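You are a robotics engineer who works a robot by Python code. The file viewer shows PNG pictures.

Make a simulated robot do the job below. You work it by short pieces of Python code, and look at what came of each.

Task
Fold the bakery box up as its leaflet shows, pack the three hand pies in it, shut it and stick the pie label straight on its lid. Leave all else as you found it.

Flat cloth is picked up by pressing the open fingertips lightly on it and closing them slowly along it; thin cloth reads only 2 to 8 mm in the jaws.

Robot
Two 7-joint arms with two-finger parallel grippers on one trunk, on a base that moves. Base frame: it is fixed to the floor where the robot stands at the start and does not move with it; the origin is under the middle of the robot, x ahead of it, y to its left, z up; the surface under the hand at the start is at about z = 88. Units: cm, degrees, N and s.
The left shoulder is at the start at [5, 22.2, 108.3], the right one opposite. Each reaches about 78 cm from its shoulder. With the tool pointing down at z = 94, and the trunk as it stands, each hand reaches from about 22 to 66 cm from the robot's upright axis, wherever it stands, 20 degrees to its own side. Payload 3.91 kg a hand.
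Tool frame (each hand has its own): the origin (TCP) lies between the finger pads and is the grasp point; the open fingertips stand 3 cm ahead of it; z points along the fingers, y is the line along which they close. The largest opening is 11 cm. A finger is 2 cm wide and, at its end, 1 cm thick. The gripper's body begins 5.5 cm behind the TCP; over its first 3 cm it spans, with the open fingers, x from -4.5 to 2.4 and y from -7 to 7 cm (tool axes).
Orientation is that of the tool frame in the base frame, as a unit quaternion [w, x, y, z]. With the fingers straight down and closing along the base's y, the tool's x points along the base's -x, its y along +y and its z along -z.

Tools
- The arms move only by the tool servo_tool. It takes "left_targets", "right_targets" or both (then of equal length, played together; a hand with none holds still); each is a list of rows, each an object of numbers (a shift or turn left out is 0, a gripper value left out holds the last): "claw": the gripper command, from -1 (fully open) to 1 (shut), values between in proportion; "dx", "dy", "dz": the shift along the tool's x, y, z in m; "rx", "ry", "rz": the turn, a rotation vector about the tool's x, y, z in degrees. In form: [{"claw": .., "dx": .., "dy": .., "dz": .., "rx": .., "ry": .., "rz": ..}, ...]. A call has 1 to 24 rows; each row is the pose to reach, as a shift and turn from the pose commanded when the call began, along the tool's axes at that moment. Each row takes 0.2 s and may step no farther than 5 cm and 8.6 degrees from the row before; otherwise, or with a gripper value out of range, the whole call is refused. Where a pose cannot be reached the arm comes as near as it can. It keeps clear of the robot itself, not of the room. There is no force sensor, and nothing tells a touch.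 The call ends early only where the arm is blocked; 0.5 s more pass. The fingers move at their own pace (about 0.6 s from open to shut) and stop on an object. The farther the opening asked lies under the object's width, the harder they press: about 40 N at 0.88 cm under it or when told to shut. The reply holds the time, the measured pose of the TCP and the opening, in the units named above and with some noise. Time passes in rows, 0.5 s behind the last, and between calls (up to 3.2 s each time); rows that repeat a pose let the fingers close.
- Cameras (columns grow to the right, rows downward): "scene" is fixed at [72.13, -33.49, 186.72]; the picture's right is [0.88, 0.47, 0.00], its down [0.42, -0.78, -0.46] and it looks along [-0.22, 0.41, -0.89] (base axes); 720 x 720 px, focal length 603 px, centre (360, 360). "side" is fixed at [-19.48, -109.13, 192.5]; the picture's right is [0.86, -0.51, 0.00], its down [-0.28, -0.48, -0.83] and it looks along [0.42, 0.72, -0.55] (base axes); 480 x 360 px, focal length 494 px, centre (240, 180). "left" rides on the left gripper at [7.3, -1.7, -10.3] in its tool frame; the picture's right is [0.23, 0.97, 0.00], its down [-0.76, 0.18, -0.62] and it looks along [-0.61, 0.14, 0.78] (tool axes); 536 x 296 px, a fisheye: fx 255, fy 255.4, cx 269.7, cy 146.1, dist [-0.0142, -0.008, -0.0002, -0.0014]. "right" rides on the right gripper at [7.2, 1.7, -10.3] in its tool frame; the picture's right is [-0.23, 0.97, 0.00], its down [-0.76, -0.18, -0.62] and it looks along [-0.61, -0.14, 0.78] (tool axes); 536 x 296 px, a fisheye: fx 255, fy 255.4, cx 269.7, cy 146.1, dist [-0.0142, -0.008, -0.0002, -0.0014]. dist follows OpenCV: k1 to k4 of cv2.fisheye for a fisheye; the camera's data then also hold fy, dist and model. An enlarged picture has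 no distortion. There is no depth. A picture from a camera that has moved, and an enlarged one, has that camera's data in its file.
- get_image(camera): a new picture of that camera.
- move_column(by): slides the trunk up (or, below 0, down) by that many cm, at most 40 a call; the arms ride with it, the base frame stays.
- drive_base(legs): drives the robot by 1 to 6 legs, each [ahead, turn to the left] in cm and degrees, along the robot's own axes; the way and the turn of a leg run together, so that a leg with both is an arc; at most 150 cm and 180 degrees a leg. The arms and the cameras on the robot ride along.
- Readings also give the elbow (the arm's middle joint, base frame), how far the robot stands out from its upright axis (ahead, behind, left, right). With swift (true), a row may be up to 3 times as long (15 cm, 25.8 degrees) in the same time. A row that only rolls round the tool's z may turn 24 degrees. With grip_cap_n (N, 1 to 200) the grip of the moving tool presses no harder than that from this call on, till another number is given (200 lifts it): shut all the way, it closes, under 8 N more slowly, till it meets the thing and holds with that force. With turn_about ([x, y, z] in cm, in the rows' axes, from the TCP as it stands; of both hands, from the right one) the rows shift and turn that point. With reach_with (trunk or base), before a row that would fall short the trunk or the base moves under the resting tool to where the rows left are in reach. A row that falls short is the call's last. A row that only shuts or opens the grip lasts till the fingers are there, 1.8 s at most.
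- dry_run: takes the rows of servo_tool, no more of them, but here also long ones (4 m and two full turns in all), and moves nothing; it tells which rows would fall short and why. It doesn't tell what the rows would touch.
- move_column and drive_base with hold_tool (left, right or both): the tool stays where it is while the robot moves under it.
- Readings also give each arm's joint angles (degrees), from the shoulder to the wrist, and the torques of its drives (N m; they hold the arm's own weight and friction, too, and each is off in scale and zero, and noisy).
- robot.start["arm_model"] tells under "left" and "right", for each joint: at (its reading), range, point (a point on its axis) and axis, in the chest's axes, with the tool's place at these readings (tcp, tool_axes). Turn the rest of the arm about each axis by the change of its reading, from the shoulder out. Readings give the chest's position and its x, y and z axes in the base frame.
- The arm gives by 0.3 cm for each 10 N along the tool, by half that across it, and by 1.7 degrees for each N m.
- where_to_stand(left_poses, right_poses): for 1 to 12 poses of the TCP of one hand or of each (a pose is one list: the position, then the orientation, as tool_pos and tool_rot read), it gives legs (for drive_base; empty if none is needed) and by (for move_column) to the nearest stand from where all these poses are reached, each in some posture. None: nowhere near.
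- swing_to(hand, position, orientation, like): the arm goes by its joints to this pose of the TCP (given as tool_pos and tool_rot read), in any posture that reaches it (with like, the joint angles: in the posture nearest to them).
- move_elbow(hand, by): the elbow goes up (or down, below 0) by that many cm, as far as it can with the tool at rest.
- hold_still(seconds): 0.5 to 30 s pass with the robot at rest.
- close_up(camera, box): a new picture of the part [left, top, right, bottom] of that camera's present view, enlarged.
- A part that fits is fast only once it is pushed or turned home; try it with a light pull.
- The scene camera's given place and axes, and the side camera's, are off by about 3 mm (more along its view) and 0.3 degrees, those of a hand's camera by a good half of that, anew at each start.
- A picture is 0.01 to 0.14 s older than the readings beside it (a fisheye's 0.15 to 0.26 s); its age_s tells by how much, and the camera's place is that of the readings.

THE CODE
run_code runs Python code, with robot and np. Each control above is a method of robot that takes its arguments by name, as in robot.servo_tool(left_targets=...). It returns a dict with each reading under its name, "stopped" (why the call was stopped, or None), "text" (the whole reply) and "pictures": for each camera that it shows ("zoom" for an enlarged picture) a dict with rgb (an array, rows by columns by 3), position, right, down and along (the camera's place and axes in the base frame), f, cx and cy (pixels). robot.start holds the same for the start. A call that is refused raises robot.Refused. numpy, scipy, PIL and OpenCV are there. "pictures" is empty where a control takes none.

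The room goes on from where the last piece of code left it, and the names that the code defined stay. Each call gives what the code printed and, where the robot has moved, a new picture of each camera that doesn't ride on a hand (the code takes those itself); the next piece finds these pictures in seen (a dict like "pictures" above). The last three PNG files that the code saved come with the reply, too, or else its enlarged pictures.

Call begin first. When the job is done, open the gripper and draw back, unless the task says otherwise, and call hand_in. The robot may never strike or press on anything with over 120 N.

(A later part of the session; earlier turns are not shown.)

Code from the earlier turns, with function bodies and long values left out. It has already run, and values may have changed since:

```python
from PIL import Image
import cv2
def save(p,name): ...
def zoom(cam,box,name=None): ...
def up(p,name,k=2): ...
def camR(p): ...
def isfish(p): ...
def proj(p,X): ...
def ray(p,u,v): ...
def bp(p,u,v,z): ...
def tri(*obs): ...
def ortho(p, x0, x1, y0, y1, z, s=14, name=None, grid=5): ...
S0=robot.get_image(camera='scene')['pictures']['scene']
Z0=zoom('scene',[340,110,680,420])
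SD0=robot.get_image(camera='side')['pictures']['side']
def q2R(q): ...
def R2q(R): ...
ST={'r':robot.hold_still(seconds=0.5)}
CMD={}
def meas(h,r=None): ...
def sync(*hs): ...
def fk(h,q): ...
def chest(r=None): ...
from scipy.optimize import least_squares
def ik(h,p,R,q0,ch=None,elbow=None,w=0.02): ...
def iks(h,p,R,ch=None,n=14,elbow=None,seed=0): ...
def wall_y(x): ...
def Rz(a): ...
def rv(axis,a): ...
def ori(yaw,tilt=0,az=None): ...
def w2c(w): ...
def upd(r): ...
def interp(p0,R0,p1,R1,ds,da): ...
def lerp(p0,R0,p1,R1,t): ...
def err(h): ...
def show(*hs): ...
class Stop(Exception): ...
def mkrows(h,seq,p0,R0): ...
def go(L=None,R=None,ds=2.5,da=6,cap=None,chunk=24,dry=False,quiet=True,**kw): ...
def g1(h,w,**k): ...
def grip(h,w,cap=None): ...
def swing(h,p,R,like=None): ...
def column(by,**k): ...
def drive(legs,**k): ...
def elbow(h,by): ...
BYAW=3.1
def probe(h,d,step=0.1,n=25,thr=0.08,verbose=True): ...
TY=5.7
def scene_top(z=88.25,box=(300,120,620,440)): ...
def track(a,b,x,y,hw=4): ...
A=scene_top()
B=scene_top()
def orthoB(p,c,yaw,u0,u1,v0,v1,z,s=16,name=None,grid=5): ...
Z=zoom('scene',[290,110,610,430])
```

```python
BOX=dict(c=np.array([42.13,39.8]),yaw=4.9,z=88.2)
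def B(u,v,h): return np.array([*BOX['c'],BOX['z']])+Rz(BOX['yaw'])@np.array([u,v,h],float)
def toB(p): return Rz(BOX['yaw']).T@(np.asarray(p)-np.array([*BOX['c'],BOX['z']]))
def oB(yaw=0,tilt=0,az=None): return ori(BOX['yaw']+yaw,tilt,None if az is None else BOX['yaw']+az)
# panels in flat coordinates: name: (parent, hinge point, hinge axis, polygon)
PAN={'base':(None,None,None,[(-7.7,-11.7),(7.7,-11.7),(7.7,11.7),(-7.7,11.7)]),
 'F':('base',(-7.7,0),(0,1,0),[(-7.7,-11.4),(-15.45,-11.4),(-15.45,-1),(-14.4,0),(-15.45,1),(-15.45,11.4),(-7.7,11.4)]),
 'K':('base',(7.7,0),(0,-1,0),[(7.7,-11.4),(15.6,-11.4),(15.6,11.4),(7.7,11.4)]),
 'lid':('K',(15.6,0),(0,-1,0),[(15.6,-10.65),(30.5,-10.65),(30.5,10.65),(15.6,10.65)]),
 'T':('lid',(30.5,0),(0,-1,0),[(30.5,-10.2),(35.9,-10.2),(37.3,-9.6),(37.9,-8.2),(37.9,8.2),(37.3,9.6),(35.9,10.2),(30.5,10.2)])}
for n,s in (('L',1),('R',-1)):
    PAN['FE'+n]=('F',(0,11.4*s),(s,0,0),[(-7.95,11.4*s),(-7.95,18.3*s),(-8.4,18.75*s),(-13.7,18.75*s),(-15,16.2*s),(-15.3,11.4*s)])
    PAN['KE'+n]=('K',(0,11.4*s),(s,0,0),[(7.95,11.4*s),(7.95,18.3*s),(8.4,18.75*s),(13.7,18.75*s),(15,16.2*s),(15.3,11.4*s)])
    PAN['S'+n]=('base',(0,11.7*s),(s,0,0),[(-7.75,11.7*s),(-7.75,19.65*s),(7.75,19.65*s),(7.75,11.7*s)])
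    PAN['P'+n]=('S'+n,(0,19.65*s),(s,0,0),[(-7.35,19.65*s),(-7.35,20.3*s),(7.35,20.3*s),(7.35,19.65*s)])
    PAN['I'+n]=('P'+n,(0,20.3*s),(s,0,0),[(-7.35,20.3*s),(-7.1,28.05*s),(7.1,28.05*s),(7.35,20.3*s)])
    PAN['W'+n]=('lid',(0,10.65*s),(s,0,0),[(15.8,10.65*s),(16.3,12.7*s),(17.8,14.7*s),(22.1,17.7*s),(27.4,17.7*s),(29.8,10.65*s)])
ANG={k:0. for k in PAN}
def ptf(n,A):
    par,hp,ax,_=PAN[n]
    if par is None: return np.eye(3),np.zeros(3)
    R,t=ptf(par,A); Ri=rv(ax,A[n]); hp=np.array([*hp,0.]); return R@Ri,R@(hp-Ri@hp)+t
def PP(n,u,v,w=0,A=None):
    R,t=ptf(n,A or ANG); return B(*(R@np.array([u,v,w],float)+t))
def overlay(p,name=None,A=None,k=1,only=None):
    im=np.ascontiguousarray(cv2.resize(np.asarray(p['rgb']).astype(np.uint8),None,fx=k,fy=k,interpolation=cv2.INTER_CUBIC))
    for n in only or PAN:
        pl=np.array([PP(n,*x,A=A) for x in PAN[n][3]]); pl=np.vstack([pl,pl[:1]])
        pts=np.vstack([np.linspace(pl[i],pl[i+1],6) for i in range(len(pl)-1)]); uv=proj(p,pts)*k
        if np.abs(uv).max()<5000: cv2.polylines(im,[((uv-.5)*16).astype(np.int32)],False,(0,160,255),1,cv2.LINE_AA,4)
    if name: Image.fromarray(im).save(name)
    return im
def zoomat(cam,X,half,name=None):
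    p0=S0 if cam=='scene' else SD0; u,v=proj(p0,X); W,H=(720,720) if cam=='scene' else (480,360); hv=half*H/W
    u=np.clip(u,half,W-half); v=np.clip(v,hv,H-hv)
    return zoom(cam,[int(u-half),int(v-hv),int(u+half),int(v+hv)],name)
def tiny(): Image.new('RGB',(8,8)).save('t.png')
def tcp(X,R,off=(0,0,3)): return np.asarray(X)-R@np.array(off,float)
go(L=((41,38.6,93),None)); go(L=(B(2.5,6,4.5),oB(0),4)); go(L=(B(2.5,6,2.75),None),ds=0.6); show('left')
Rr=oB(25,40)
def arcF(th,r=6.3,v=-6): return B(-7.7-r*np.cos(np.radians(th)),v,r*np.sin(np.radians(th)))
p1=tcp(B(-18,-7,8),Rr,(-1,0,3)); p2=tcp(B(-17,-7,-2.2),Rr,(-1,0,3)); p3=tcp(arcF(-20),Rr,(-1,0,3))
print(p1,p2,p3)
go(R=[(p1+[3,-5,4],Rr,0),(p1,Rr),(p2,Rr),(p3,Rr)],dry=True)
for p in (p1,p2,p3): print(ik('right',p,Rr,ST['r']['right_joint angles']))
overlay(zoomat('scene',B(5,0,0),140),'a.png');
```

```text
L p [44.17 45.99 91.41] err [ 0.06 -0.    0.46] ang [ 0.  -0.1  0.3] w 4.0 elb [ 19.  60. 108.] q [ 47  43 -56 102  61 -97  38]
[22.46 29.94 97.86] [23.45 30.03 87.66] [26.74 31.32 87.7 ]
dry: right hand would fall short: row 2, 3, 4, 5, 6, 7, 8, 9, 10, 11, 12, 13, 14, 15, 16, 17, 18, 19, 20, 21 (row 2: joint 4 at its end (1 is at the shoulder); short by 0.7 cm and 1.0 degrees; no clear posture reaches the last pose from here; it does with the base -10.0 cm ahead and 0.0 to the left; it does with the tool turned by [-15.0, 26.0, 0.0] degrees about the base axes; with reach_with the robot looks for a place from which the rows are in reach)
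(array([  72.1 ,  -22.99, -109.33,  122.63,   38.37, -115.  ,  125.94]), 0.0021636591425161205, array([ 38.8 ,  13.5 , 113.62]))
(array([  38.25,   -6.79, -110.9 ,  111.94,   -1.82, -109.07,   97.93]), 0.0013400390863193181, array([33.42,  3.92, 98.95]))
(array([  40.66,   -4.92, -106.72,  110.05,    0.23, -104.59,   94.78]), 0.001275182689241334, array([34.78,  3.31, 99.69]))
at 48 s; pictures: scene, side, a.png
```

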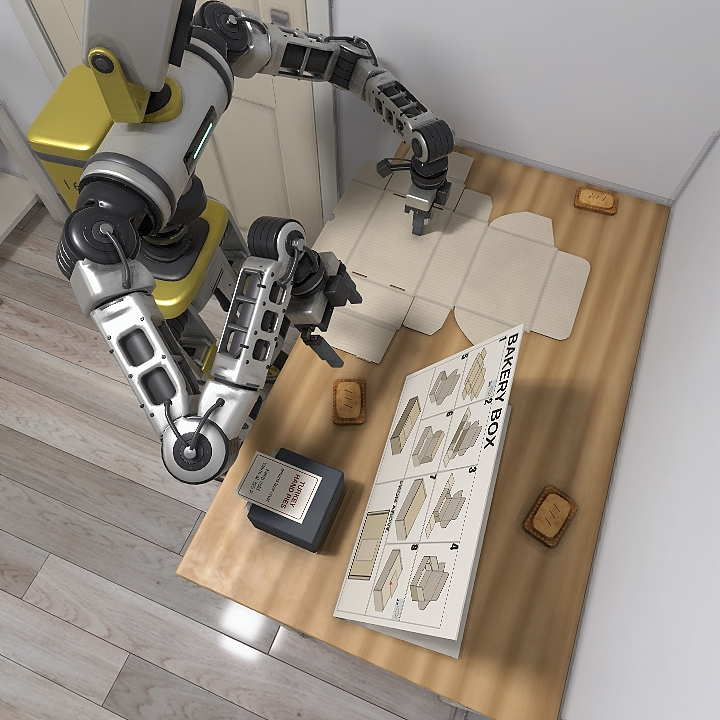

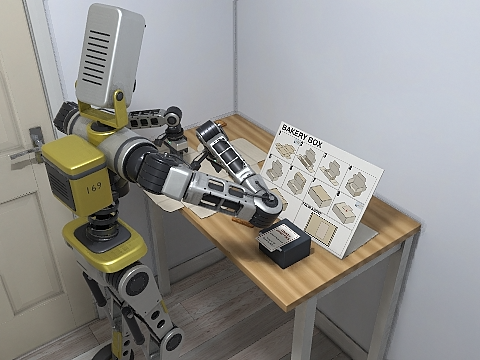

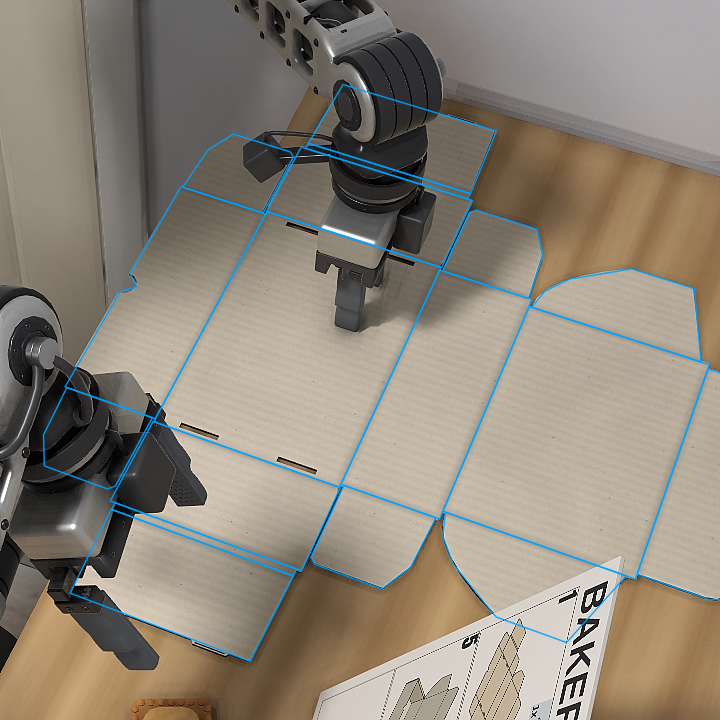

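```python
go(L=(B(2.5,6,7),None))
drive([[-10,0]],hold_tool='left'); show()
grip('right',0)
pa=np.array([32,15,102.])
go(R=[(pa,oB(20,30)),(p1,Rr),(p2,Rr),(p3,Rr)],dry=True)
tiny()
```

```text
None [-2.55, 12.16, 13.9] [57.7, 29.3, 43.6, 49.0]
L p [43.69 45.86 95.18] err [0. 0. 0.] ang [0. 0. 0.] w 4.0 elb [ 16.  54. 110.] q [  60   31  -56   76   61 -100   26]
R p [ 36.47   5.41 105.87] err [0. 0. 0.] ang [0. 0. 0.] w 11.01 elb [ 31. -22. 111.] q [  57   44  -53  140   57 -111   76]
dry: every row is in reach
at 52 s; pictures: scene, side, t.png
```

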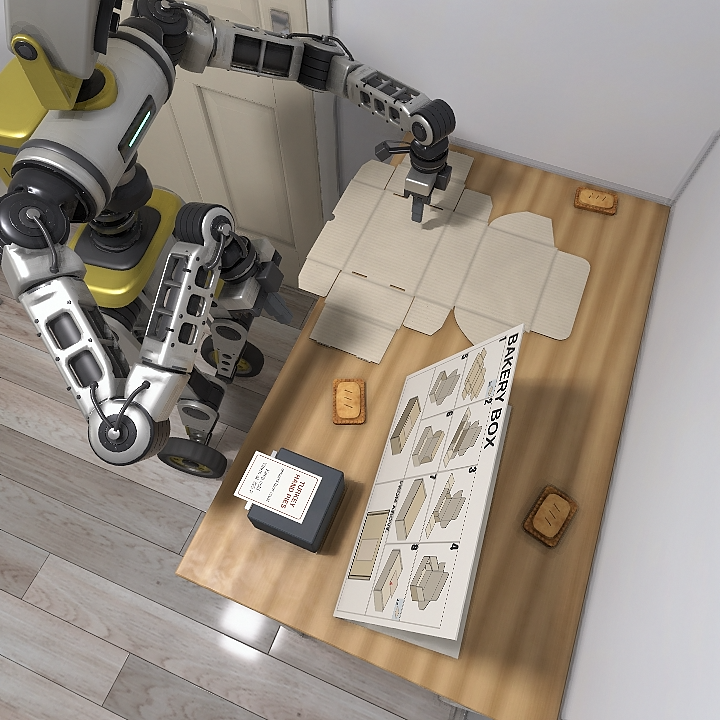

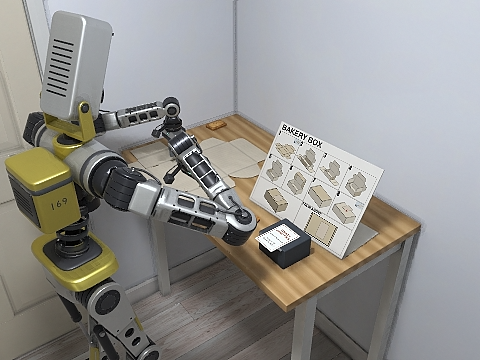

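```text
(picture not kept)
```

```python
go(L=(B(2.5,6,4.5),oB(0),4)); go(L=(B(2.5,6,2.75),None),ds=0.6); show('left')
go(R=[(pa,oB(20,30)),(p1,Rr)]); show('right')
go(R=[(p2,Rr),(p3,Rr)],ds=1.5); show('right')
go(R=[(tcp(arcF(t),Rr,(-1,0,3)),Rr) for t in range(-12,41,4)],ds=0.6); show()
ANG['F']=42
overlay(zoomat('scene',B(-3,0,3),120),'a.png');
```

```text
L p [44.16 46.01 91.38] err [0.05 0.02 0.43] ang [-0.1 -0.1  0.1] w 4.0 elb [ 16.  53. 109.] q [ 58  29 -57  71  58 -95  23]
R p [22.42 30.   97.91] err [-0.04  0.06  0.05] ang [ 0.1 -0.  -0.4] w 0.01 elb [ 32.   4. 110.] q [  66   -7  -98  117   26 -107  101]
R p [26.78 31.45 87.85] err [0.04 0.13 0.15] ang [ 0.2  0.  -0.3] w 0.01 elb [ 32.   1. 107.] q [  61   -3 -108  102   18  -88  100]
L p [44.23 45.95 91.72] err [ 0.12 -0.04  0.77] ang [-0.1 -0.3  0.1] w 4.0 elb [ 16.  53. 109.] q [ 58  29 -56  71  58 -95  23]
R p [27.55 31.57 94.07] err [-0.28  0.16  0.17] ang [ 0.1  0.1 -0.4] w 0.01 elb [ 33.   2. 110.] q [  67   -2 -102  108   25  -94   98]
at 63 s; pictures: scene, side, a.png
```

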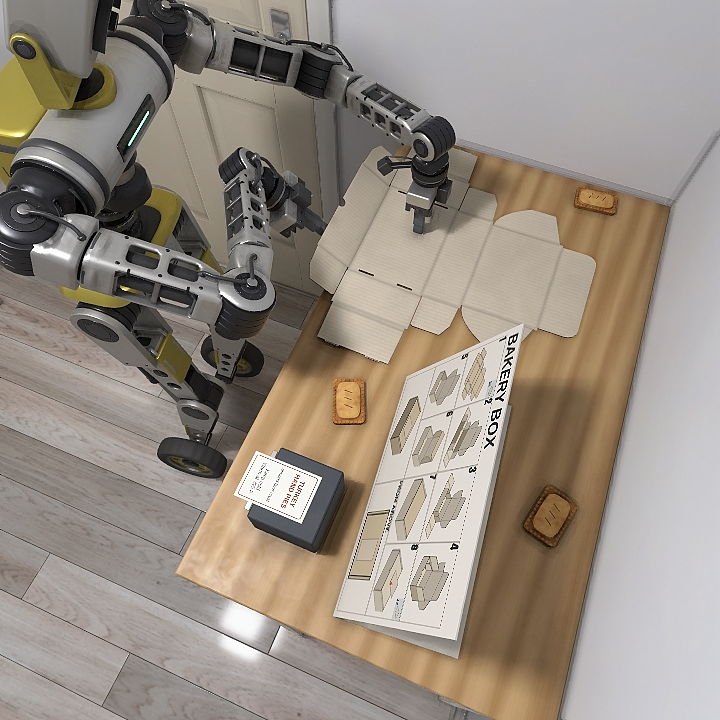

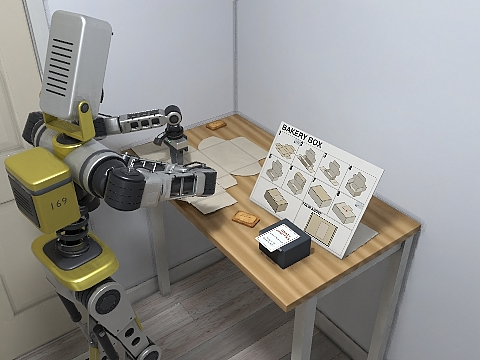

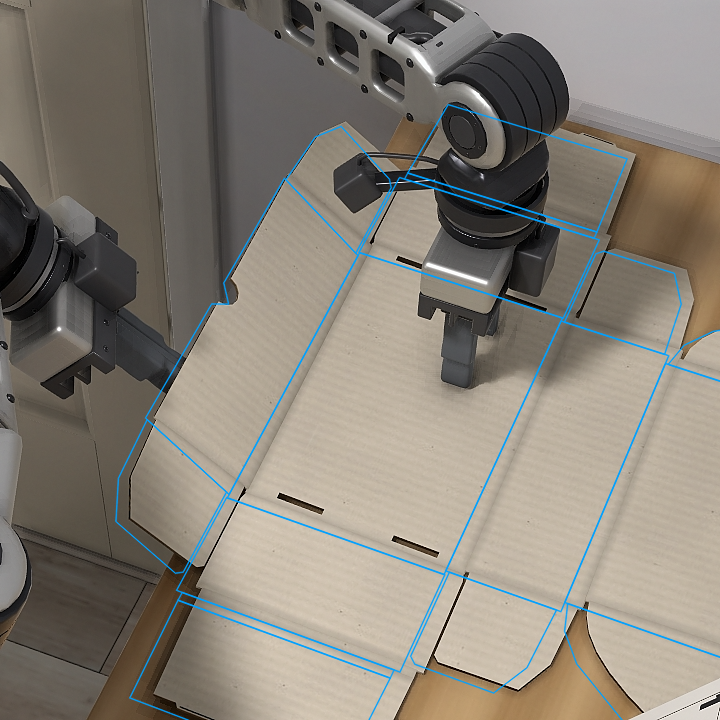

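```python
def jac(h,r=None,pt=None):
    r=r or ST['r']; c,C=chest(r); P,Q,pts,axs=fk(h,r[h+'_joint angles']); P=C@P+c; pts=pts@C.T+c; axs=axs@C.T
    X=P if pt is None else pt
    return np.array([np.cross(axs[i],(X-pts[i])/100) for i in range(7)])
def tq(h,n=1):
    return np.mean([upd(robot.hold_still(seconds=0.5))[h+'_joint torques'] for i in range(n)],0)
def force(h,t1,t0,r=None):
    p,R=meas(h,r); J=jac(h,r,p+3*R[:,2]); w=np.array([1,1,1,1.5,3,4,4.])
    return np.linalg.lstsq(J*w[:,None],(np.array(t1)-np.array(t0))*w,rcond=None)[0]  # force the hand exerts
t1=tq('right',2); tl1=tq('left',2); r1=ST['r']
for t in (34,28,20,10):
    go(R=(tcp(arcF(t),Rr,(-1,0,3)),Rr),ds=0.5); print(t,tq('right',2),err('right')[0],err('left')[0])
go(R=(tcp(B(-17.5,-6,0),Rr,(-1,0,3)),Rr),ds=1); t0=tq('right',2); tl0=tq('left',2); show()
print(t1,t0,force('right',t1,t0,r1),force('left',tl1,tl0,r1))
overlay(zoomat('scene',B(-3,0,3),120),'a.png');
```

```text
34 [10.54 -2.6   6.04  1.56 -1.22 -0.13 -0.01] [-0.24  0.13  0.18] [0.03 0.06 0.43]
28 [ 9.8  -3.42  5.58  1.4  -1.09 -0.15  0.01] [-0.09  0.1   0.27] [0.02 0.1  0.48]
20 [ 9.98 -3.07  5.65  1.57 -1.06 -0.07 -0.03] [-0.07  0.14  0.09] [-0.03  0.02  0.34]
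10 [ 9.22 -3.15  5.11  1.56 -0.78 -0.1  -0.01] [-0.16  0.2   0.12] [-0.03 -0.    0.34]
L p [44.07 45.99 91.29] err [-0.04 -0.    0.34] ang [ 0.  -0.1 -0.2] w 4.0 elb [ 16.  54. 109.] q [ 58  29 -57  72  58 -95  23]
R p [22.84 31.34 89.9 ] err [-0.03  0.36  0.04] ang [ 0.2 -0.  -0.2] w 0.01 elb [ 31.   4. 107.] q [  61   -7 -108  107   19  -96  104]
[11.32 -2.43  6.6   0.91 -1.69 -0.01 -0.04] [ 8.63 -3.35  5.01  1.88 -0.77 -0.1   0.03] [3.95 3.05 1.71] [ 0.69 -0.86 -5.71]
at 75 s; pictures: scene, side, a.png
```

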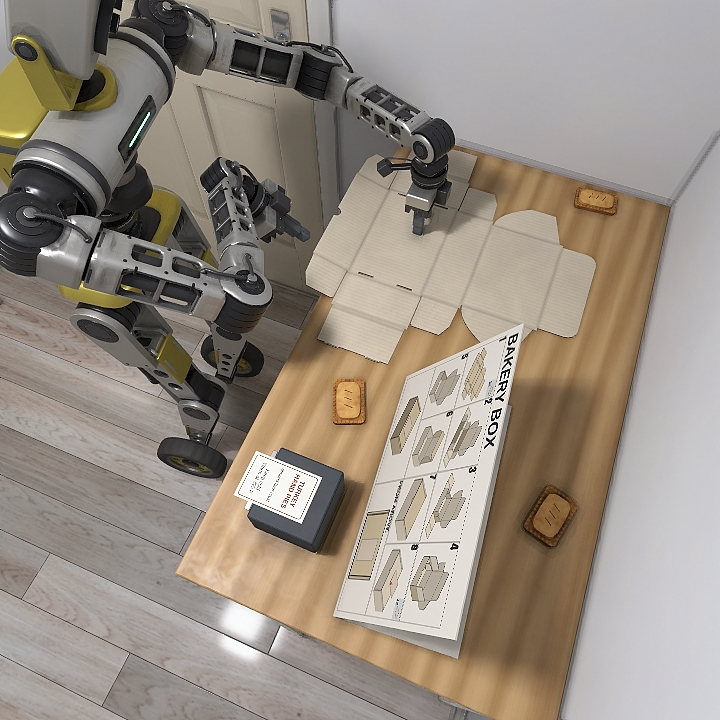

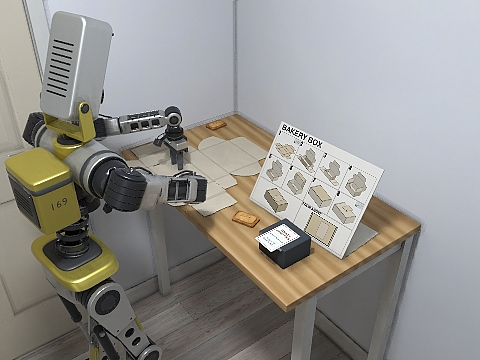

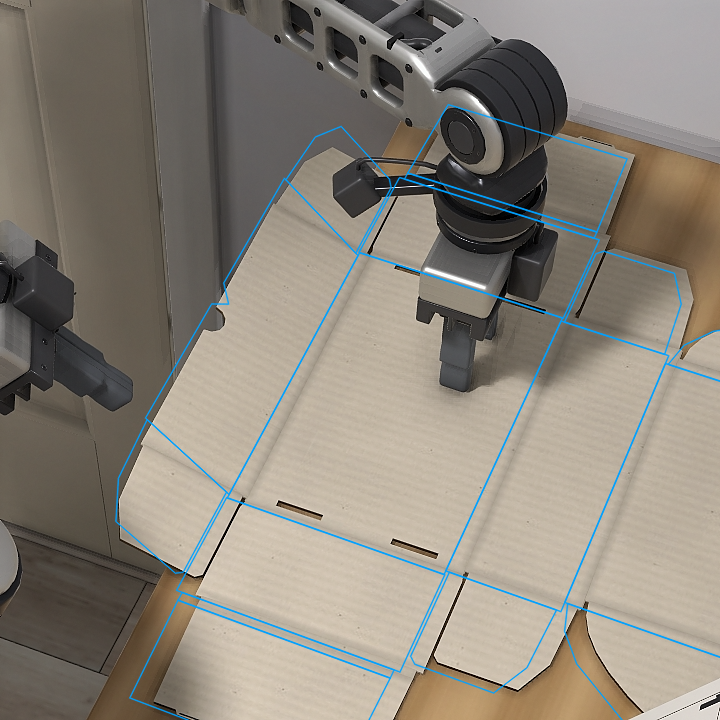

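```python
def fit(obs,free=(),pose=True,verbose=True,tie=None):
    free=list(free)
    def setx(x):
        i=0
        if pose: BOX['c']=np.array(x[:2]); BOX['yaw']=x[2]; i=3
        for k,n in enumerate(free): ANG[n]=x[i+k]
    x0=([*BOX['c'],BOX['yaw']] if pose else [])+[ANG[n] for n in free]
    def f(x):
        setx(x); return np.concatenate([proj(p,PP(n,u,v))-np.array([a,b]) for p,n,u,v,a,b in obs])
    s=least_squares(f,x0); setx(s.x); res=np.linalg.norm(s.fun.reshape(-1,2),axis=1)
    if verbose: print('c',BOX['c'].round(2),'yaw',round(BOX['yaw'],1),{n:round(ANG[n],1) for n in free},'res',res.round(0))
def O(p,*L): return [(p,)+tuple(x) for x in L]
ANG['F']=42
Z=zoomat('scene',B(-3,0,3),120)
fit(O(Z,('base',4.05,-11.15,414.5,548),('base',-4.05,-11.15,299.5,510),('KER',13.7,-18.75,518,689),('KEL',13.7,18.75,686,269),('F',-15.45,-11.4,141,445),('F',-15.45,1,216,308),('FEL',-13.7,18.75,332,148),('FER',-13.7,-18.75,120,540)),['F'])
tiny()
```

```text
c [43.01 40.42] yaw 6.0 {'F': np.float64(14.3)} res [0. 0. 1. 1. 2. 2. 0. 1.]
at 75 s; pictures: t.png
```

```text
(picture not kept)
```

```python
Rr=oB(25,40)
go(L=(CMD['left'][0]-[0,0,0.3],None),ds=0.3)
def arcF(th,r=6.3,v=-5): return B(-7.7-r*np.cos(np.radians(th)),v,r*np.sin(np.radians(th)))
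go(R=[(tcp(B(-16.5,-5,-0.5),Rr,(-1,0,3)),Rr),(tcp(arcF(-3,6.8),Rr,(-1,0,3)),Rr)],ds=1)
go(R=[(tcp(arcF(t,np.interp(t,[0,60],[6.8,6.3])),Rr,(-1,0,3)),Rr) for t in range(0,89,4)],ds=0.6); show(); print(tq('right',2))
Za=zoomat('scene',B(-3,0,3),120)
go(R=[(tcp(arcF(t),Rr,(-1,0,3)),Rr) for t in range(90,115,4)],ds=0.6); show(); print(tq('right',2))
Zb=zoomat('scene',B(-3,0,3),120)
ANG['F']=90; a=overlay(Za); ANG['F']=118; b=overlay(Zb); Image.fromarray(np.hstack([a,b])).save('a.png')
```

```text
L p [44.17 45.91 91.49] err [ 0.06 -0.08  0.84] ang [-0.2 -0.5  0. ] w 4.0 elb [ 16.  54. 109.] q [ 58  30 -56  72  58 -94  23]
R p [33.05 33.29 96.32] err [-0.29  0.05  0.17] ang [ 0.1  0.3 -0.3] w 0.01 elb [ 35.   1. 112.] q [ 71   0 -96 102  31 -87  89]
[13.05 -1.32  6.95  0.22 -1.91  0.03 -0.03]
L p [44.11 45.97 91.3 ] err [ 0.   -0.02  0.65] ang [-0.1 -0.6 -0.2] w 4.0 elb [ 16.  53. 109.] q [ 57  30 -57  72  58 -94  23]
R p [35.84 33.71 96.  ] err [-0.27  0.18  0.39] ang [ 0.2  0.  -0.4] w 0.01 elb [ 35.   1. 113.] q [ 72   1 -97  98  31 -82  87]
[12.18 -0.8   6.03 -0.18 -1.31  0.01 -0.01]
at 86 s; pictures: scene, side, a.png
```

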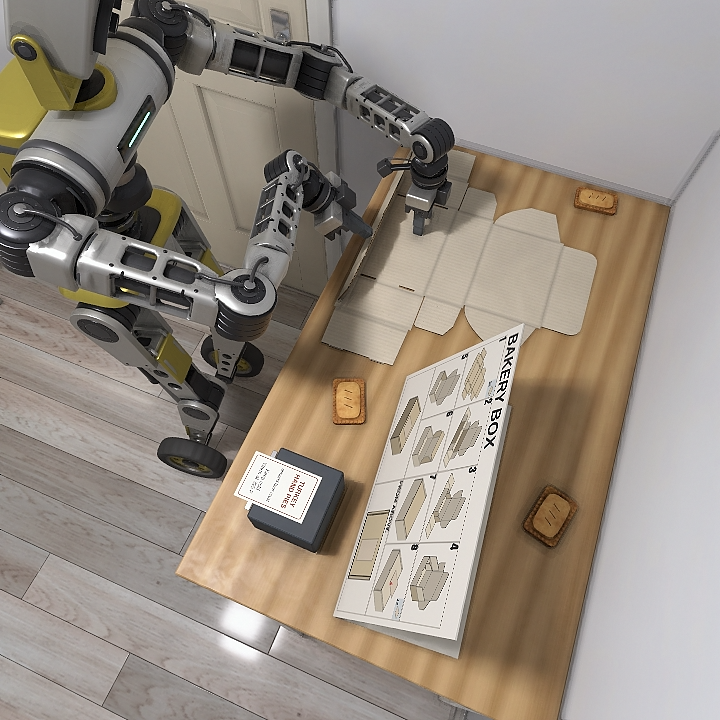

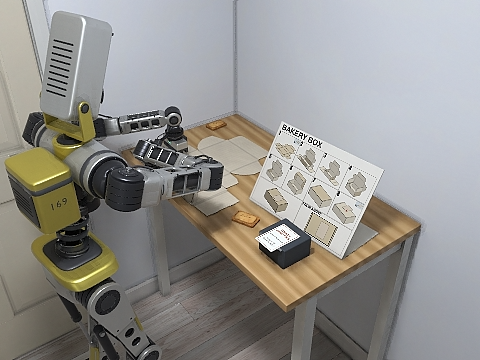

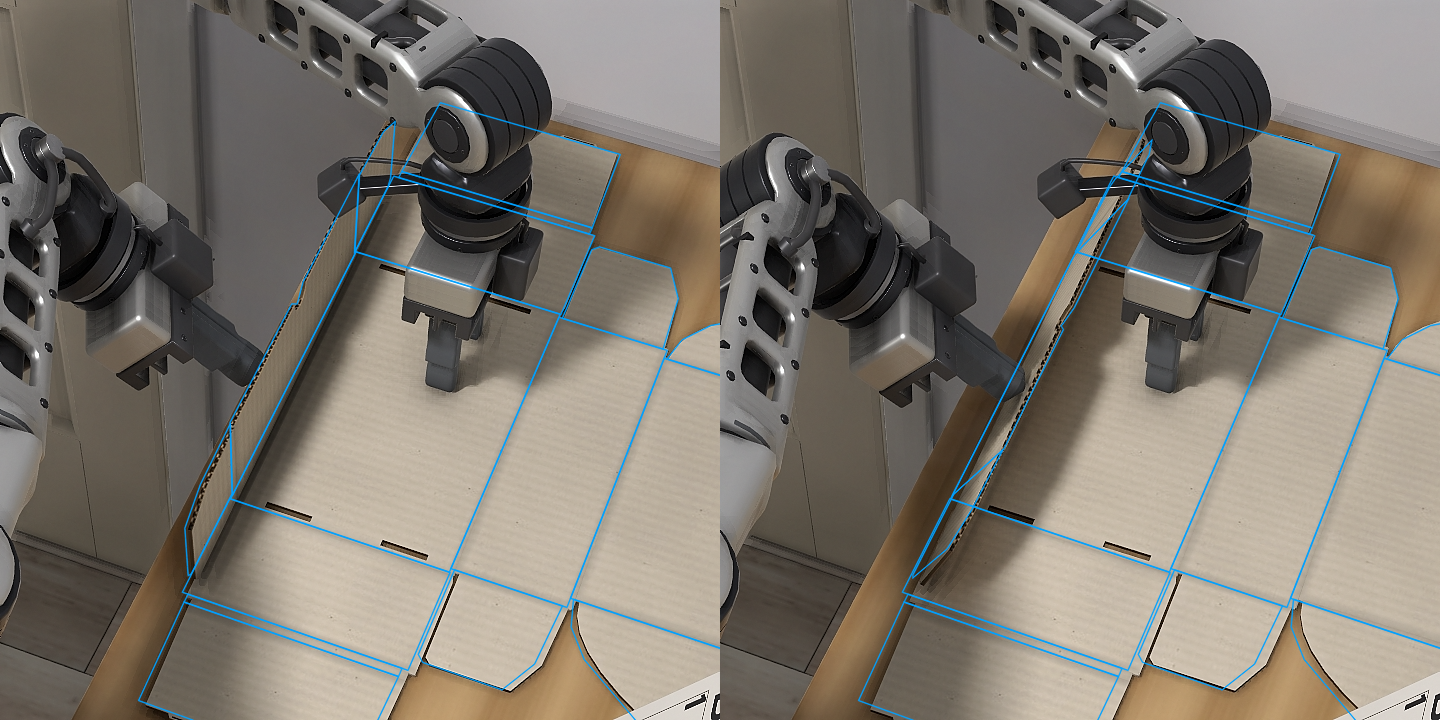

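```python
go(R=[(tcp(arcF(t),Rr,(-1,0,3)),Rr) for t in (100,85,70,55)],ds=1.2)
robot.hold_still(seconds=3)
Zb=zoomat('scene',B(-3,0,3),120); ANG['F']=90; overlay(Zb,'a.png');
```

```text
at 91 s; pictures: scene, side, a.png
```

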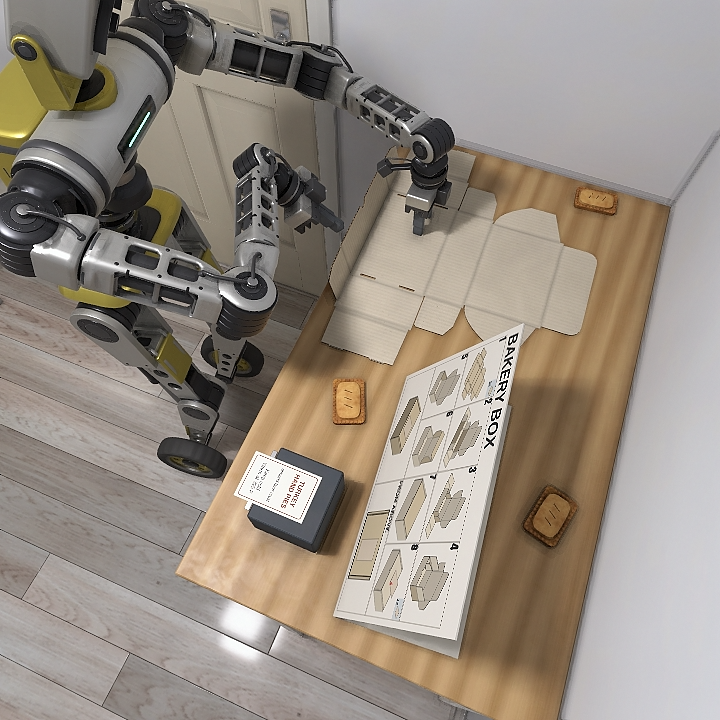

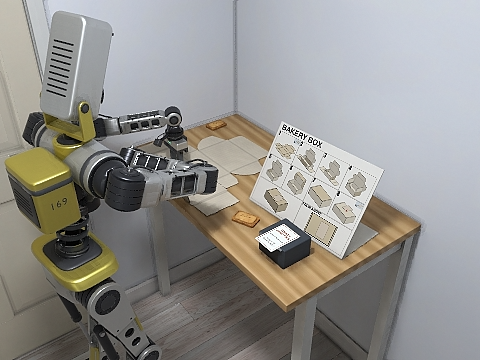

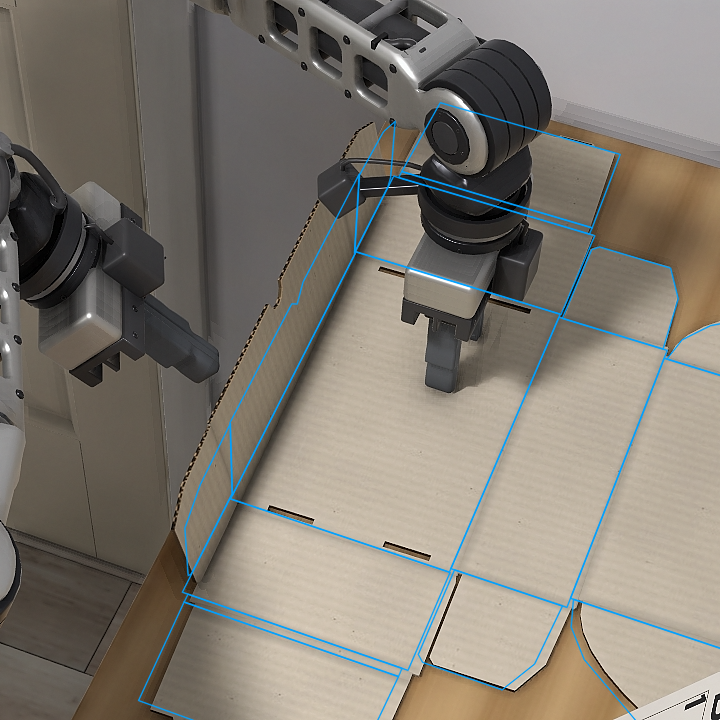

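```python
ANG['F']=78
fit(O(Zb,('base',4.05,-11.15,407,551),('base',-4.05,-11.15,290.5,515),('KER',13.7,-18.75,514,690),('KEL',13.7,18.75,672,268),('F',-15.45,1,277,289),('F',-15.45,-1,265,306),('FEL',-13.7,18.75,373,122),('FER',-13.7,-18.75,174,529)),['F'])
go(R=[(tcp(arcF(t),Rr,(-1,0,3)),Rr) for t in range(60,135,4)],ds=0.8); show(); print(tq('right',2))
Za=zoomat('scene',B(-3,0,3),120)
robot.hold_still(seconds=2)
go(R=[(tcp(arcF(t),Rr,(-1,0,3)),Rr) for t in (120,100,85,70,55)],ds=1.2)
Zb=zoomat('scene',B(-3,0,3),120)
robot.hold_still(seconds=20)
Zc=zoomat('scene',B(-3,0,3),120)
ANG['F']=138; a=overlay(Za); ANG['F']=90; b=overlay(Zb); c=overlay(Zc); Image.fromarray(np.hstack([a[:,100:520],b[:,100:520],c[:,100:520]])).save('a.png')
```

```text
c [43.4  40.23] yaw 7.2 {'F': np.float64(75.5)} res [2. 2. 3. 2. 7. 3. 1. 4.]
L p [44.06 46.   91.31] err [-0.05  0.01  0.66] ang [ 0.  -0.5 -0.2] w 4.0 elb [ 16.  53. 109.] q [ 57  29 -57  72  58 -94  23]
R p [38.08 33.64 95.  ] err [-0.18  0.19  0.46] ang [ 0.2 -0.1 -0.3] w 0.01 elb [ 35.  -1. 113.] q [ 72   2 -97  94  31 -78  84]
[12.23 -0.85  5.52 -0.29 -1.11  0.14 -0.03]
at 121 s; pictures: scene, side, a.png
```

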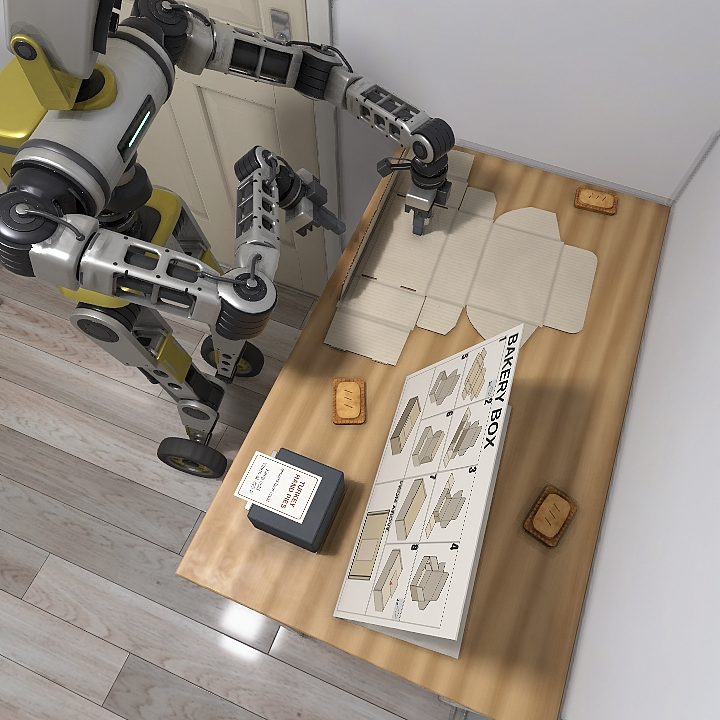

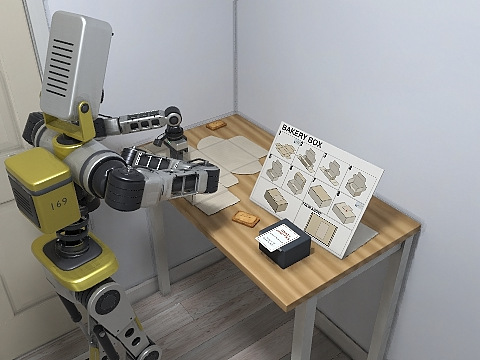

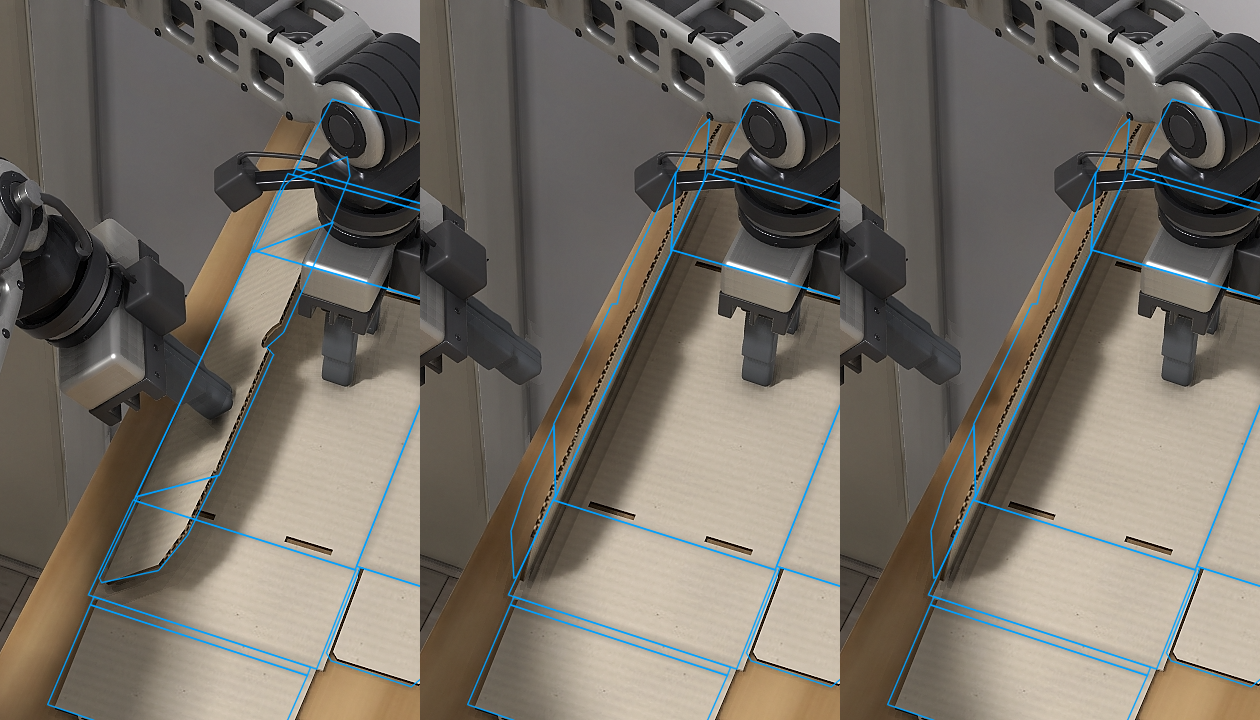

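```python
ANG['F']=100
fit(O(Zc,('base',4.05,-11.15,1149-740,546),('base',-4.05,-11.15,1032-740,511),('KER',8.4,-18.75,1178-740,661),('F',-15.45,-1,1052-740,319),('FEL',-13.7,18.75,1139-740,126),('FER',-13.7,-18.75,954-740,541)),['F'])
def wallgap(h='left'):
    e=np.array(ST['r'][h+'_elbow']); return (70.3+0.1*(e[0]-29.8)-e[1])-6
def leafgap(X):
    # distance in front of the leaflet's face / beside its left edge
    A=np.array([56.8,12.2,88]); Bq=np.array([65,-28.5,88]); C=np.array([71.7,15.5,114.5]); X=np.asarray(X,float)
    e1=Bq-A; e2=C-A; M=np.array([e1,e2]).T; ab=np.clip(np.linalg.lstsq(M,X-A,rcond=None)[0],0,1); return float(np.linalg.norm(X-A-M@ab))
def wrist(h): p,R=meas(h); return p-19*R[:,2]
go(R=(B(-18,-22,16),oB(30,40)))
go(L=(B(1,5,14),None,5),ds=2)
go(L=(B(-5.5,0,14),oB(-90),5),dry=True); go(L=(B(-5.5,0,14),oB(90),5),dry=True)
for y in(-90,90): print(ik('left',B(-6.7,0,6),oB(y),ST['r']['left_joint angles'],elbow=ST['r']['left_elbow']))
show(); print(wallgap()); tiny()
```

```text
c [43.39 40.17] yaw 8.5 {'F': np.float64(101.6)} res [1. 2. 0. 5. 1. 2.]
time_s: 123.4
left_tool_pos: [44.11, 45.97, 91.28]
left_tool_rot: [0.004, -0.04, 0.999, 0.0]
left_gripper_width: 4.0
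left_joint angles: [57.4, 29.5, -56.6, 71.5, 58.3, -94.3, 23.0]
left_joint torques: [8.78, 0.78, 2.43, 1.32, 0.21, -0.31, 0.01]
left_elbow: [16.2, 53.36, 108.76]
right_tool_pos: [29.15, 17.41, 103.49]
right_tool_rot: [0.322, -0.305, 0.89, 0.109]
right_gripper_width: 0.01
right_joint
L p [44.11 45.97 91.28] err [ 0.   -0.02  0.63] ang [ 0.  -0.5 -0.3] w 4.0 elb [ 16.  53. 109.] q [ 57  30 -57  72  58 -94  23]
R p [ 29.15  17.41 103.49] err [ 0.29  1.67 -0.71] ang [-0.3  0.1 -0.8] w 0.01 elb [ 36. -13. 117.] q [ 78  27 -92 144  37 -94  89]
Traceback (most recent call last):
  File "code26", line 11, in <module>
    go(R=(B(-18,-22,16),oB(30,40)))
    ~~^^^^^^^^^^^^^^^^^^^^^^^^^^^^^
  File "code9", line 51, in go
    if np.linalg.norm(err(h)[0])>1.2: print(r['text'][:400]); show(); raise Stop('far off')
                                                                      ^^^^^^^^^^^^^^^^^^^^^
Stop: far off
at 123 s; pictures: scene, side
```

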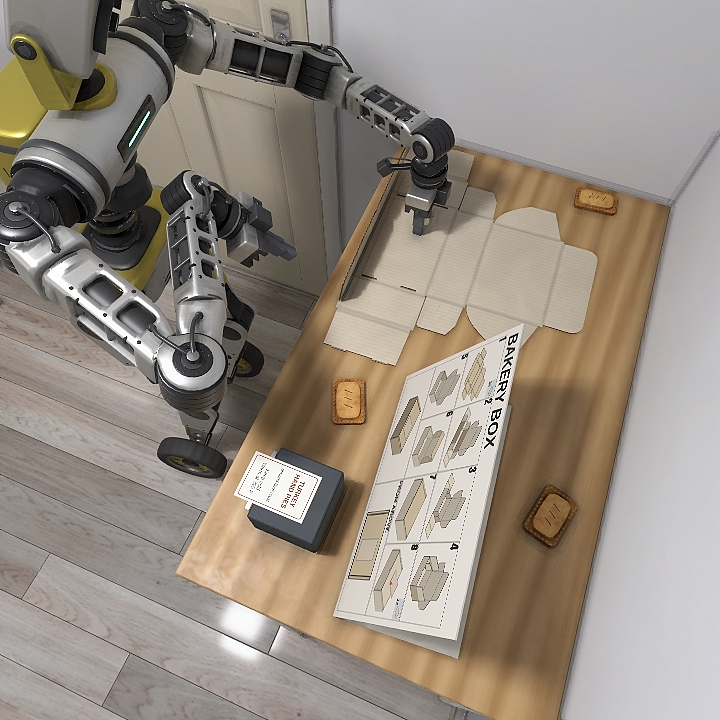

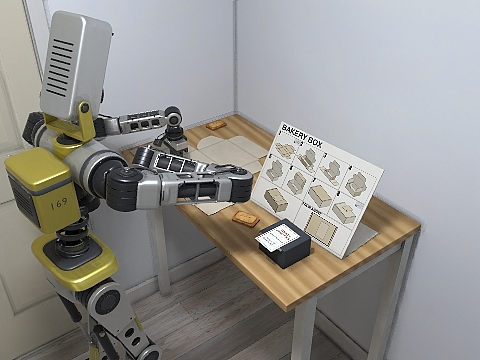

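```python
print(ST['r']['text'][-500:])
sync('right')
_go=go
def go(L=None,R=None,check=True,dry=False,**k):
    if dry: return _go(L=L,R=R,dry=True,**k)
    if check:
        import io,contextlib
        with contextlib.redirect_stdout(io.StringIO()): t=_go(L=L,R=R,dry=True,**k)
        if 'every row is in reach' not in t: raise Stop(t)
    r=_go(L=L,R=R,**k)
    if wallgap()<3: print('!! left elbow near wall',wallgap())
    return r
go(R=(CMD['right'][0]+[10,-3,0],None)); show('right')
go(L=(B(1,5,14),None,5),ds=2)
go(L=(B(-5.5,0,14),oB(-90),5),dry=True); go(L=(B(-5.5,0,14),oB(90),5),dry=True)
for y in(-90,90): print(ik('left',B(-6.7,0,6),oB(y),ST['r']['left_joint angles'],elbow=ST['r']['left_elbow']))
show(); print(wallgap()); tiny()
```

```text
right_elbow: [36.45, -12.98, 116.59]
right hand out of reach, approached as far as the arm can: row 8 (row 8: joint 4 at its end (1 is at the shoulder); short by 1.6 cm and 1.0 degrees)
right joints allow a turn about the tool's z of: [130.0, -300.0]
trunk travel left (down, up): [-46.6, 1.6]
robot x, y, heading: [-2.56, 12.16, 13.9]
stands out: [58.1, 29.3, 42.8, 40.3]
chest position: [-2.5, 12.24, 122.5]
chest axes: [[0.9698, 0.2441, 0.0005], [-0.2441, 0.9698, 0.0004], [-0.0004, -0.0005, 1.0]]
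R p [ 39.32  14.25 103.47] err [ 0.17 -0.16 -0.02] ang [0.1 0.1 0. ] w 0.01 elb [ 34. -22. 119.] q [ 80  45 -90 133  43 -74  70]
dry: every row is in reach
dry: every row is in reach
(array([ 69.78,  40.17, -80.58,  99.23,  74.24, -88.68, -37.62]), 0.0017080924176971594, array([ 14.67,  57.72, 114.4 ]))
(array([ 69.79,  40.15, -80.58,  99.2 ,  74.24, -88.68, 142.38]), 0.0017032429013869685, array([ 14.68,  57.71, 114.4 ]))
L p [ 43.42  45.15 102.3 ] err [-0.21 -0.11  0.1 ] ang [-0.1 -0.1 -0.1] w 4.99 elb [ 17.  55. 114.] q [  69   33  -58   80   68 -106   30]
R p [ 39.26  14.34 103.27] err [ 0.11 -0.07 -0.22] ang [0. 0. 0.] w 0.01 elb [ 34. -21. 119.] q [ 81  45 -91 134  43 -74  71]
7.822999999999993
at 126 s; pictures: scene, side, t.png
```

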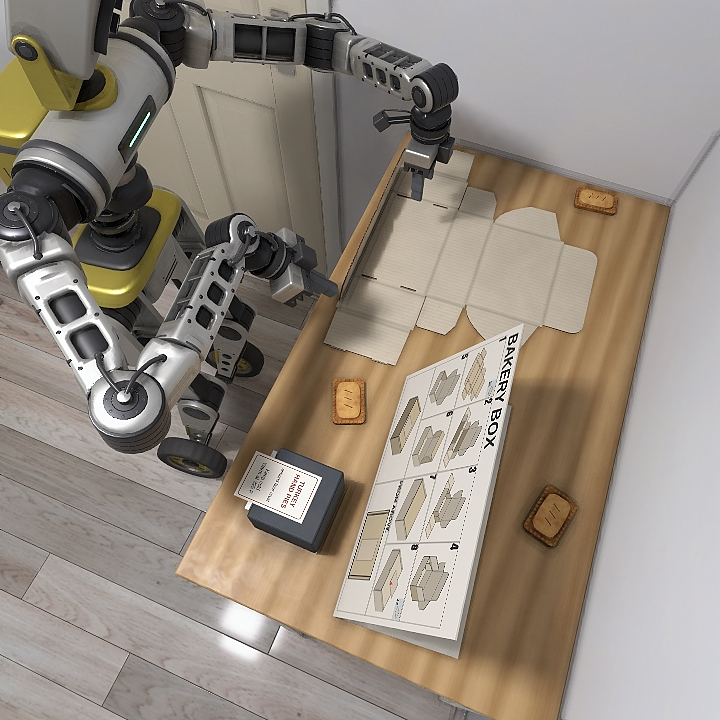

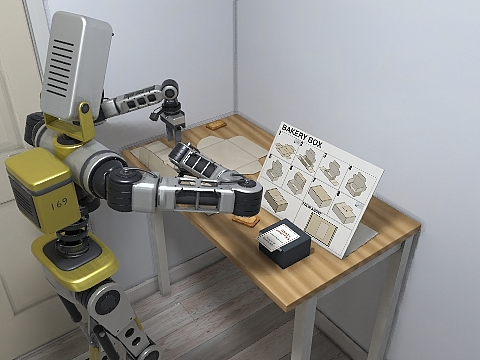

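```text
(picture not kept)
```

```python
go(L=(B(-7.3,0,14),oB(-90),5),da=8); show('left'); elbow('left',-8); print(wallgap())
go(L=(B(-7.3,0,6.2),None),ds=1.5); show('left'); print(wallgap())
grip('left',0,cap=15); upd(robot.hold_still(seconds=0.7)); show('left')
def carry(h,c,yaw,z=None):
    """pose of hand h that takes the held box from BOX to (c,yaw,z)"""
    p,R=CMD[h]; loc=toB(p); dR=Rz(yaw-BOX['yaw']); z=BOX['z'] if z is None else z
    return np.array([*c,z])+Rz(yaw)@loc, dR@R
p,R=carry('left',(40.5,39.8),7,90); go(L=(p,R),ds=1); BOX.update(c=np.array([40.5,39.8]),yaw=7,z=90); print(wallgap())
p,R=carry('left',(37.5,39.5),5.7,93); go(L=(p,R),ds=1); BOX.update(c=np.array([37.5,39.5]),yaw=5.7,z=93); show('left'); print(wallgap())
ANG['F']=90
Z=zoomat('scene',B(8,0,0),160); a=overlay(Z); Z2=zoomat('side',B(8,0,0),70); b=overlay(Z2,k=2)
Image.fromarray(np.hstack([a,b[:,120:840]])).save('a.png')
```

```text
L p [ 36.07  39.17 102.32] err [-0.1   0.08  0.12] ang [-0.   0.2 -0.3] w 4.99 elb [ 15.  58. 116.] q [  70   40  -67  103   77 -103  -37]
None
L p [ 36.08  39.15 102.35] err [-0.09  0.06  0.15] ang [-0.2  0.1 -0.2] w 4.99 elb [ 15.  55. 110.] q [  58   34  -50  103   67 -115  -40]
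7.520999999999994
L p [36.11 39.14 94.24] err [-0.06  0.05 -0.16] ang [-0.1  0.1 -0.2] w 4.99 elb [ 13.  56. 110.] q [ 57  38 -64 101  66 -99 -41]
6.298999999999992
L p [36.06 39.24 94.21] err [-0.11  0.15 -0.19] ang [ 0.3 -0.2 -0.2] w 0.25 elb [ 13.  56. 110.] q [ 57  38 -64 101  65 -99 -41]
4.719999999999992
L p [30.13 38.71 99.16] err [-0.11 -0.06 -0.04] ang [ 0.2 -0.1 -0.2] w 0.25 elb [ 11.  59. 112.] q [  60   46  -63  118   73 -103  -33]
3.1709999999999994
at 139 s; pictures: scene, side, a.png
```

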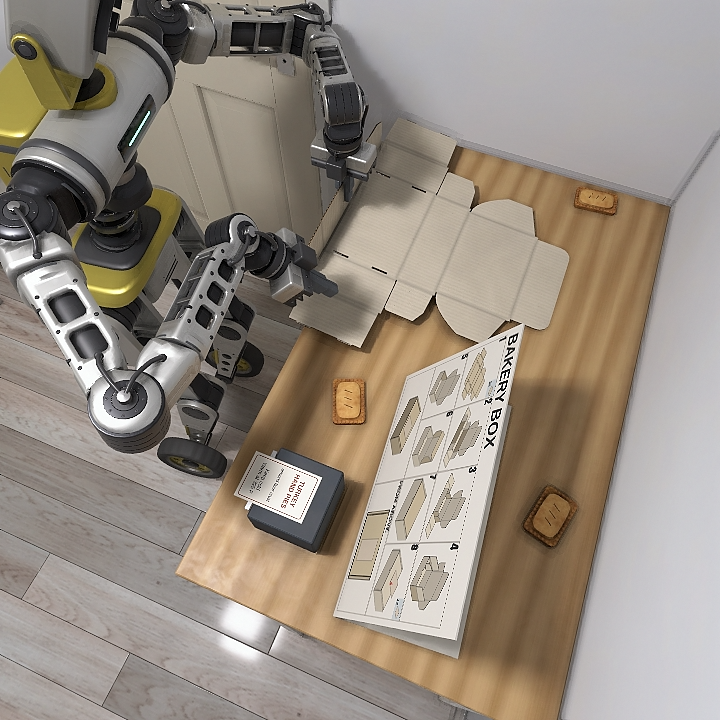

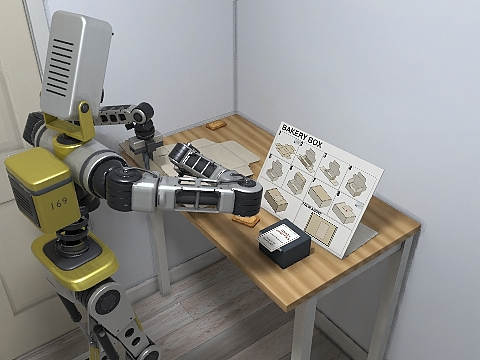

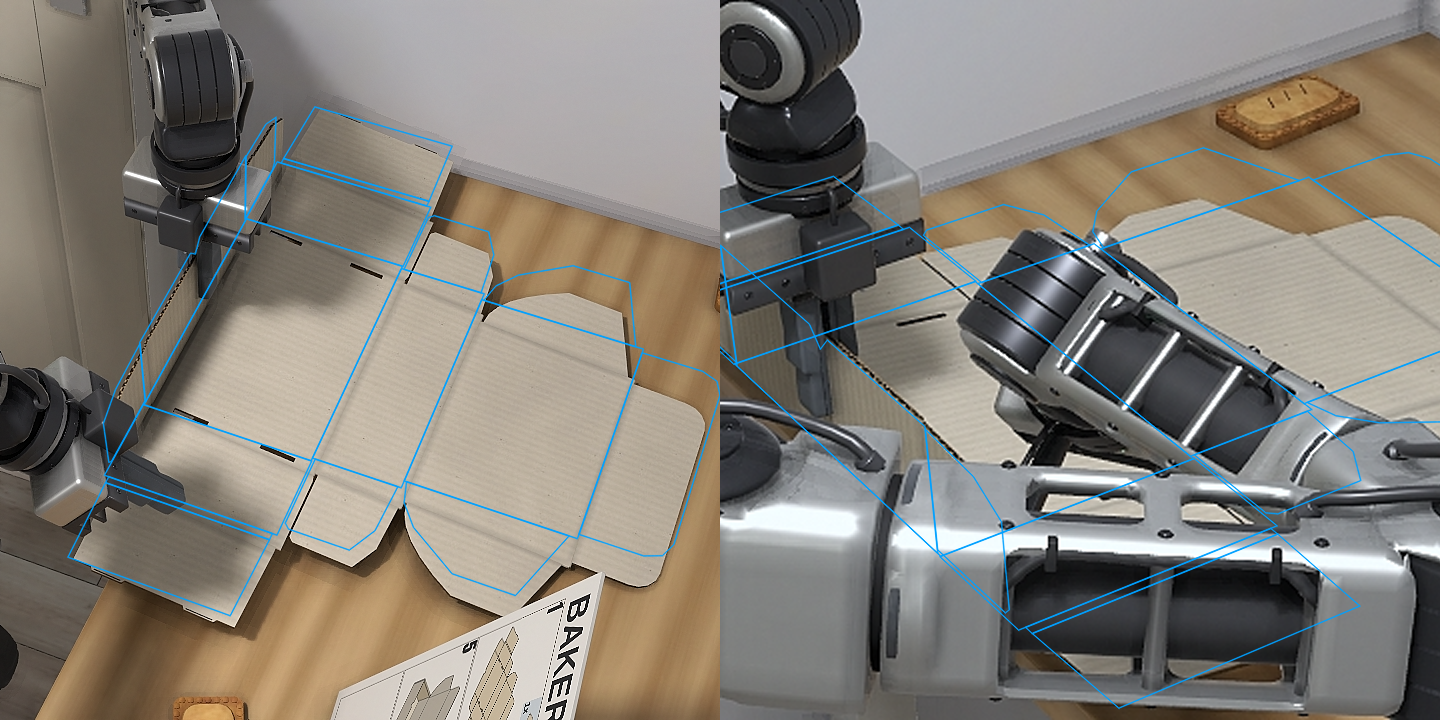

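```python
go(L=(CMD['left'][0]+[0,0,1.5],None),ds=1); elbow('left',-6); print(wallgap())
BOX['z']=88.2
R1=oB(-6,70,84); LF=(0,-5.5,3)
pA=tcp(B(13.4,-21,12),R1,LF); pB=tcp(B(13.4,-20.5,1.3),R1,LF); pC=tcp(B(13.6,-10.3,1.2),R1,LF)
for p in (pA,pB,pC):
    q,e,el=ik('right',p,R1,ST['r']['right_joint angles'],elbow=ST['r']['right_elbow']); print(p,q.round(),round(e,2),el.round(),'leaf',leafgap(p-19*R1[:,2]),leafgap(p-4.5*R1[:,0]-8*R1[:,2]))
go(R=[(B(5,-24,18),oB(0,55,70),11),(pA,R1),(pB,R1),(pC,R1)],dry=True)
tiny()
```

```text
!! left elbow near wall 2.922000000000004
None
L p [ 30.06  38.8  100.68] err [-0.18  0.03 -0.02] ang [ 0.2 -0.1 -0.2] w 0.25 elb [ 11.  57. 108.] q [  50   40  -47  118   68 -115  -37]
5.335000000000001
[ 52.91  19.   106.39] [ 80.  42. -93.  82. 154. -35.  10.] 0.0 [ 35. -21. 118.] leaf 17.693843243170743 10.182532461244012
[52.86 19.49 95.69] [ 69.  36. -94.  70. 164. -36.  -9.] 0.0 [ 35. -18. 113.] leaf 12.311773540423841 4.800462758497111
[52.05 29.66 95.59] [ 70.  20. -96.  61. 164. -30.  -6.] 0.01 [ 36. -10. 112.] leaf 11.223117618267503 10.373596778530676
dry: every row is in reach
at 140 s; pictures: scene, side, t.png
```

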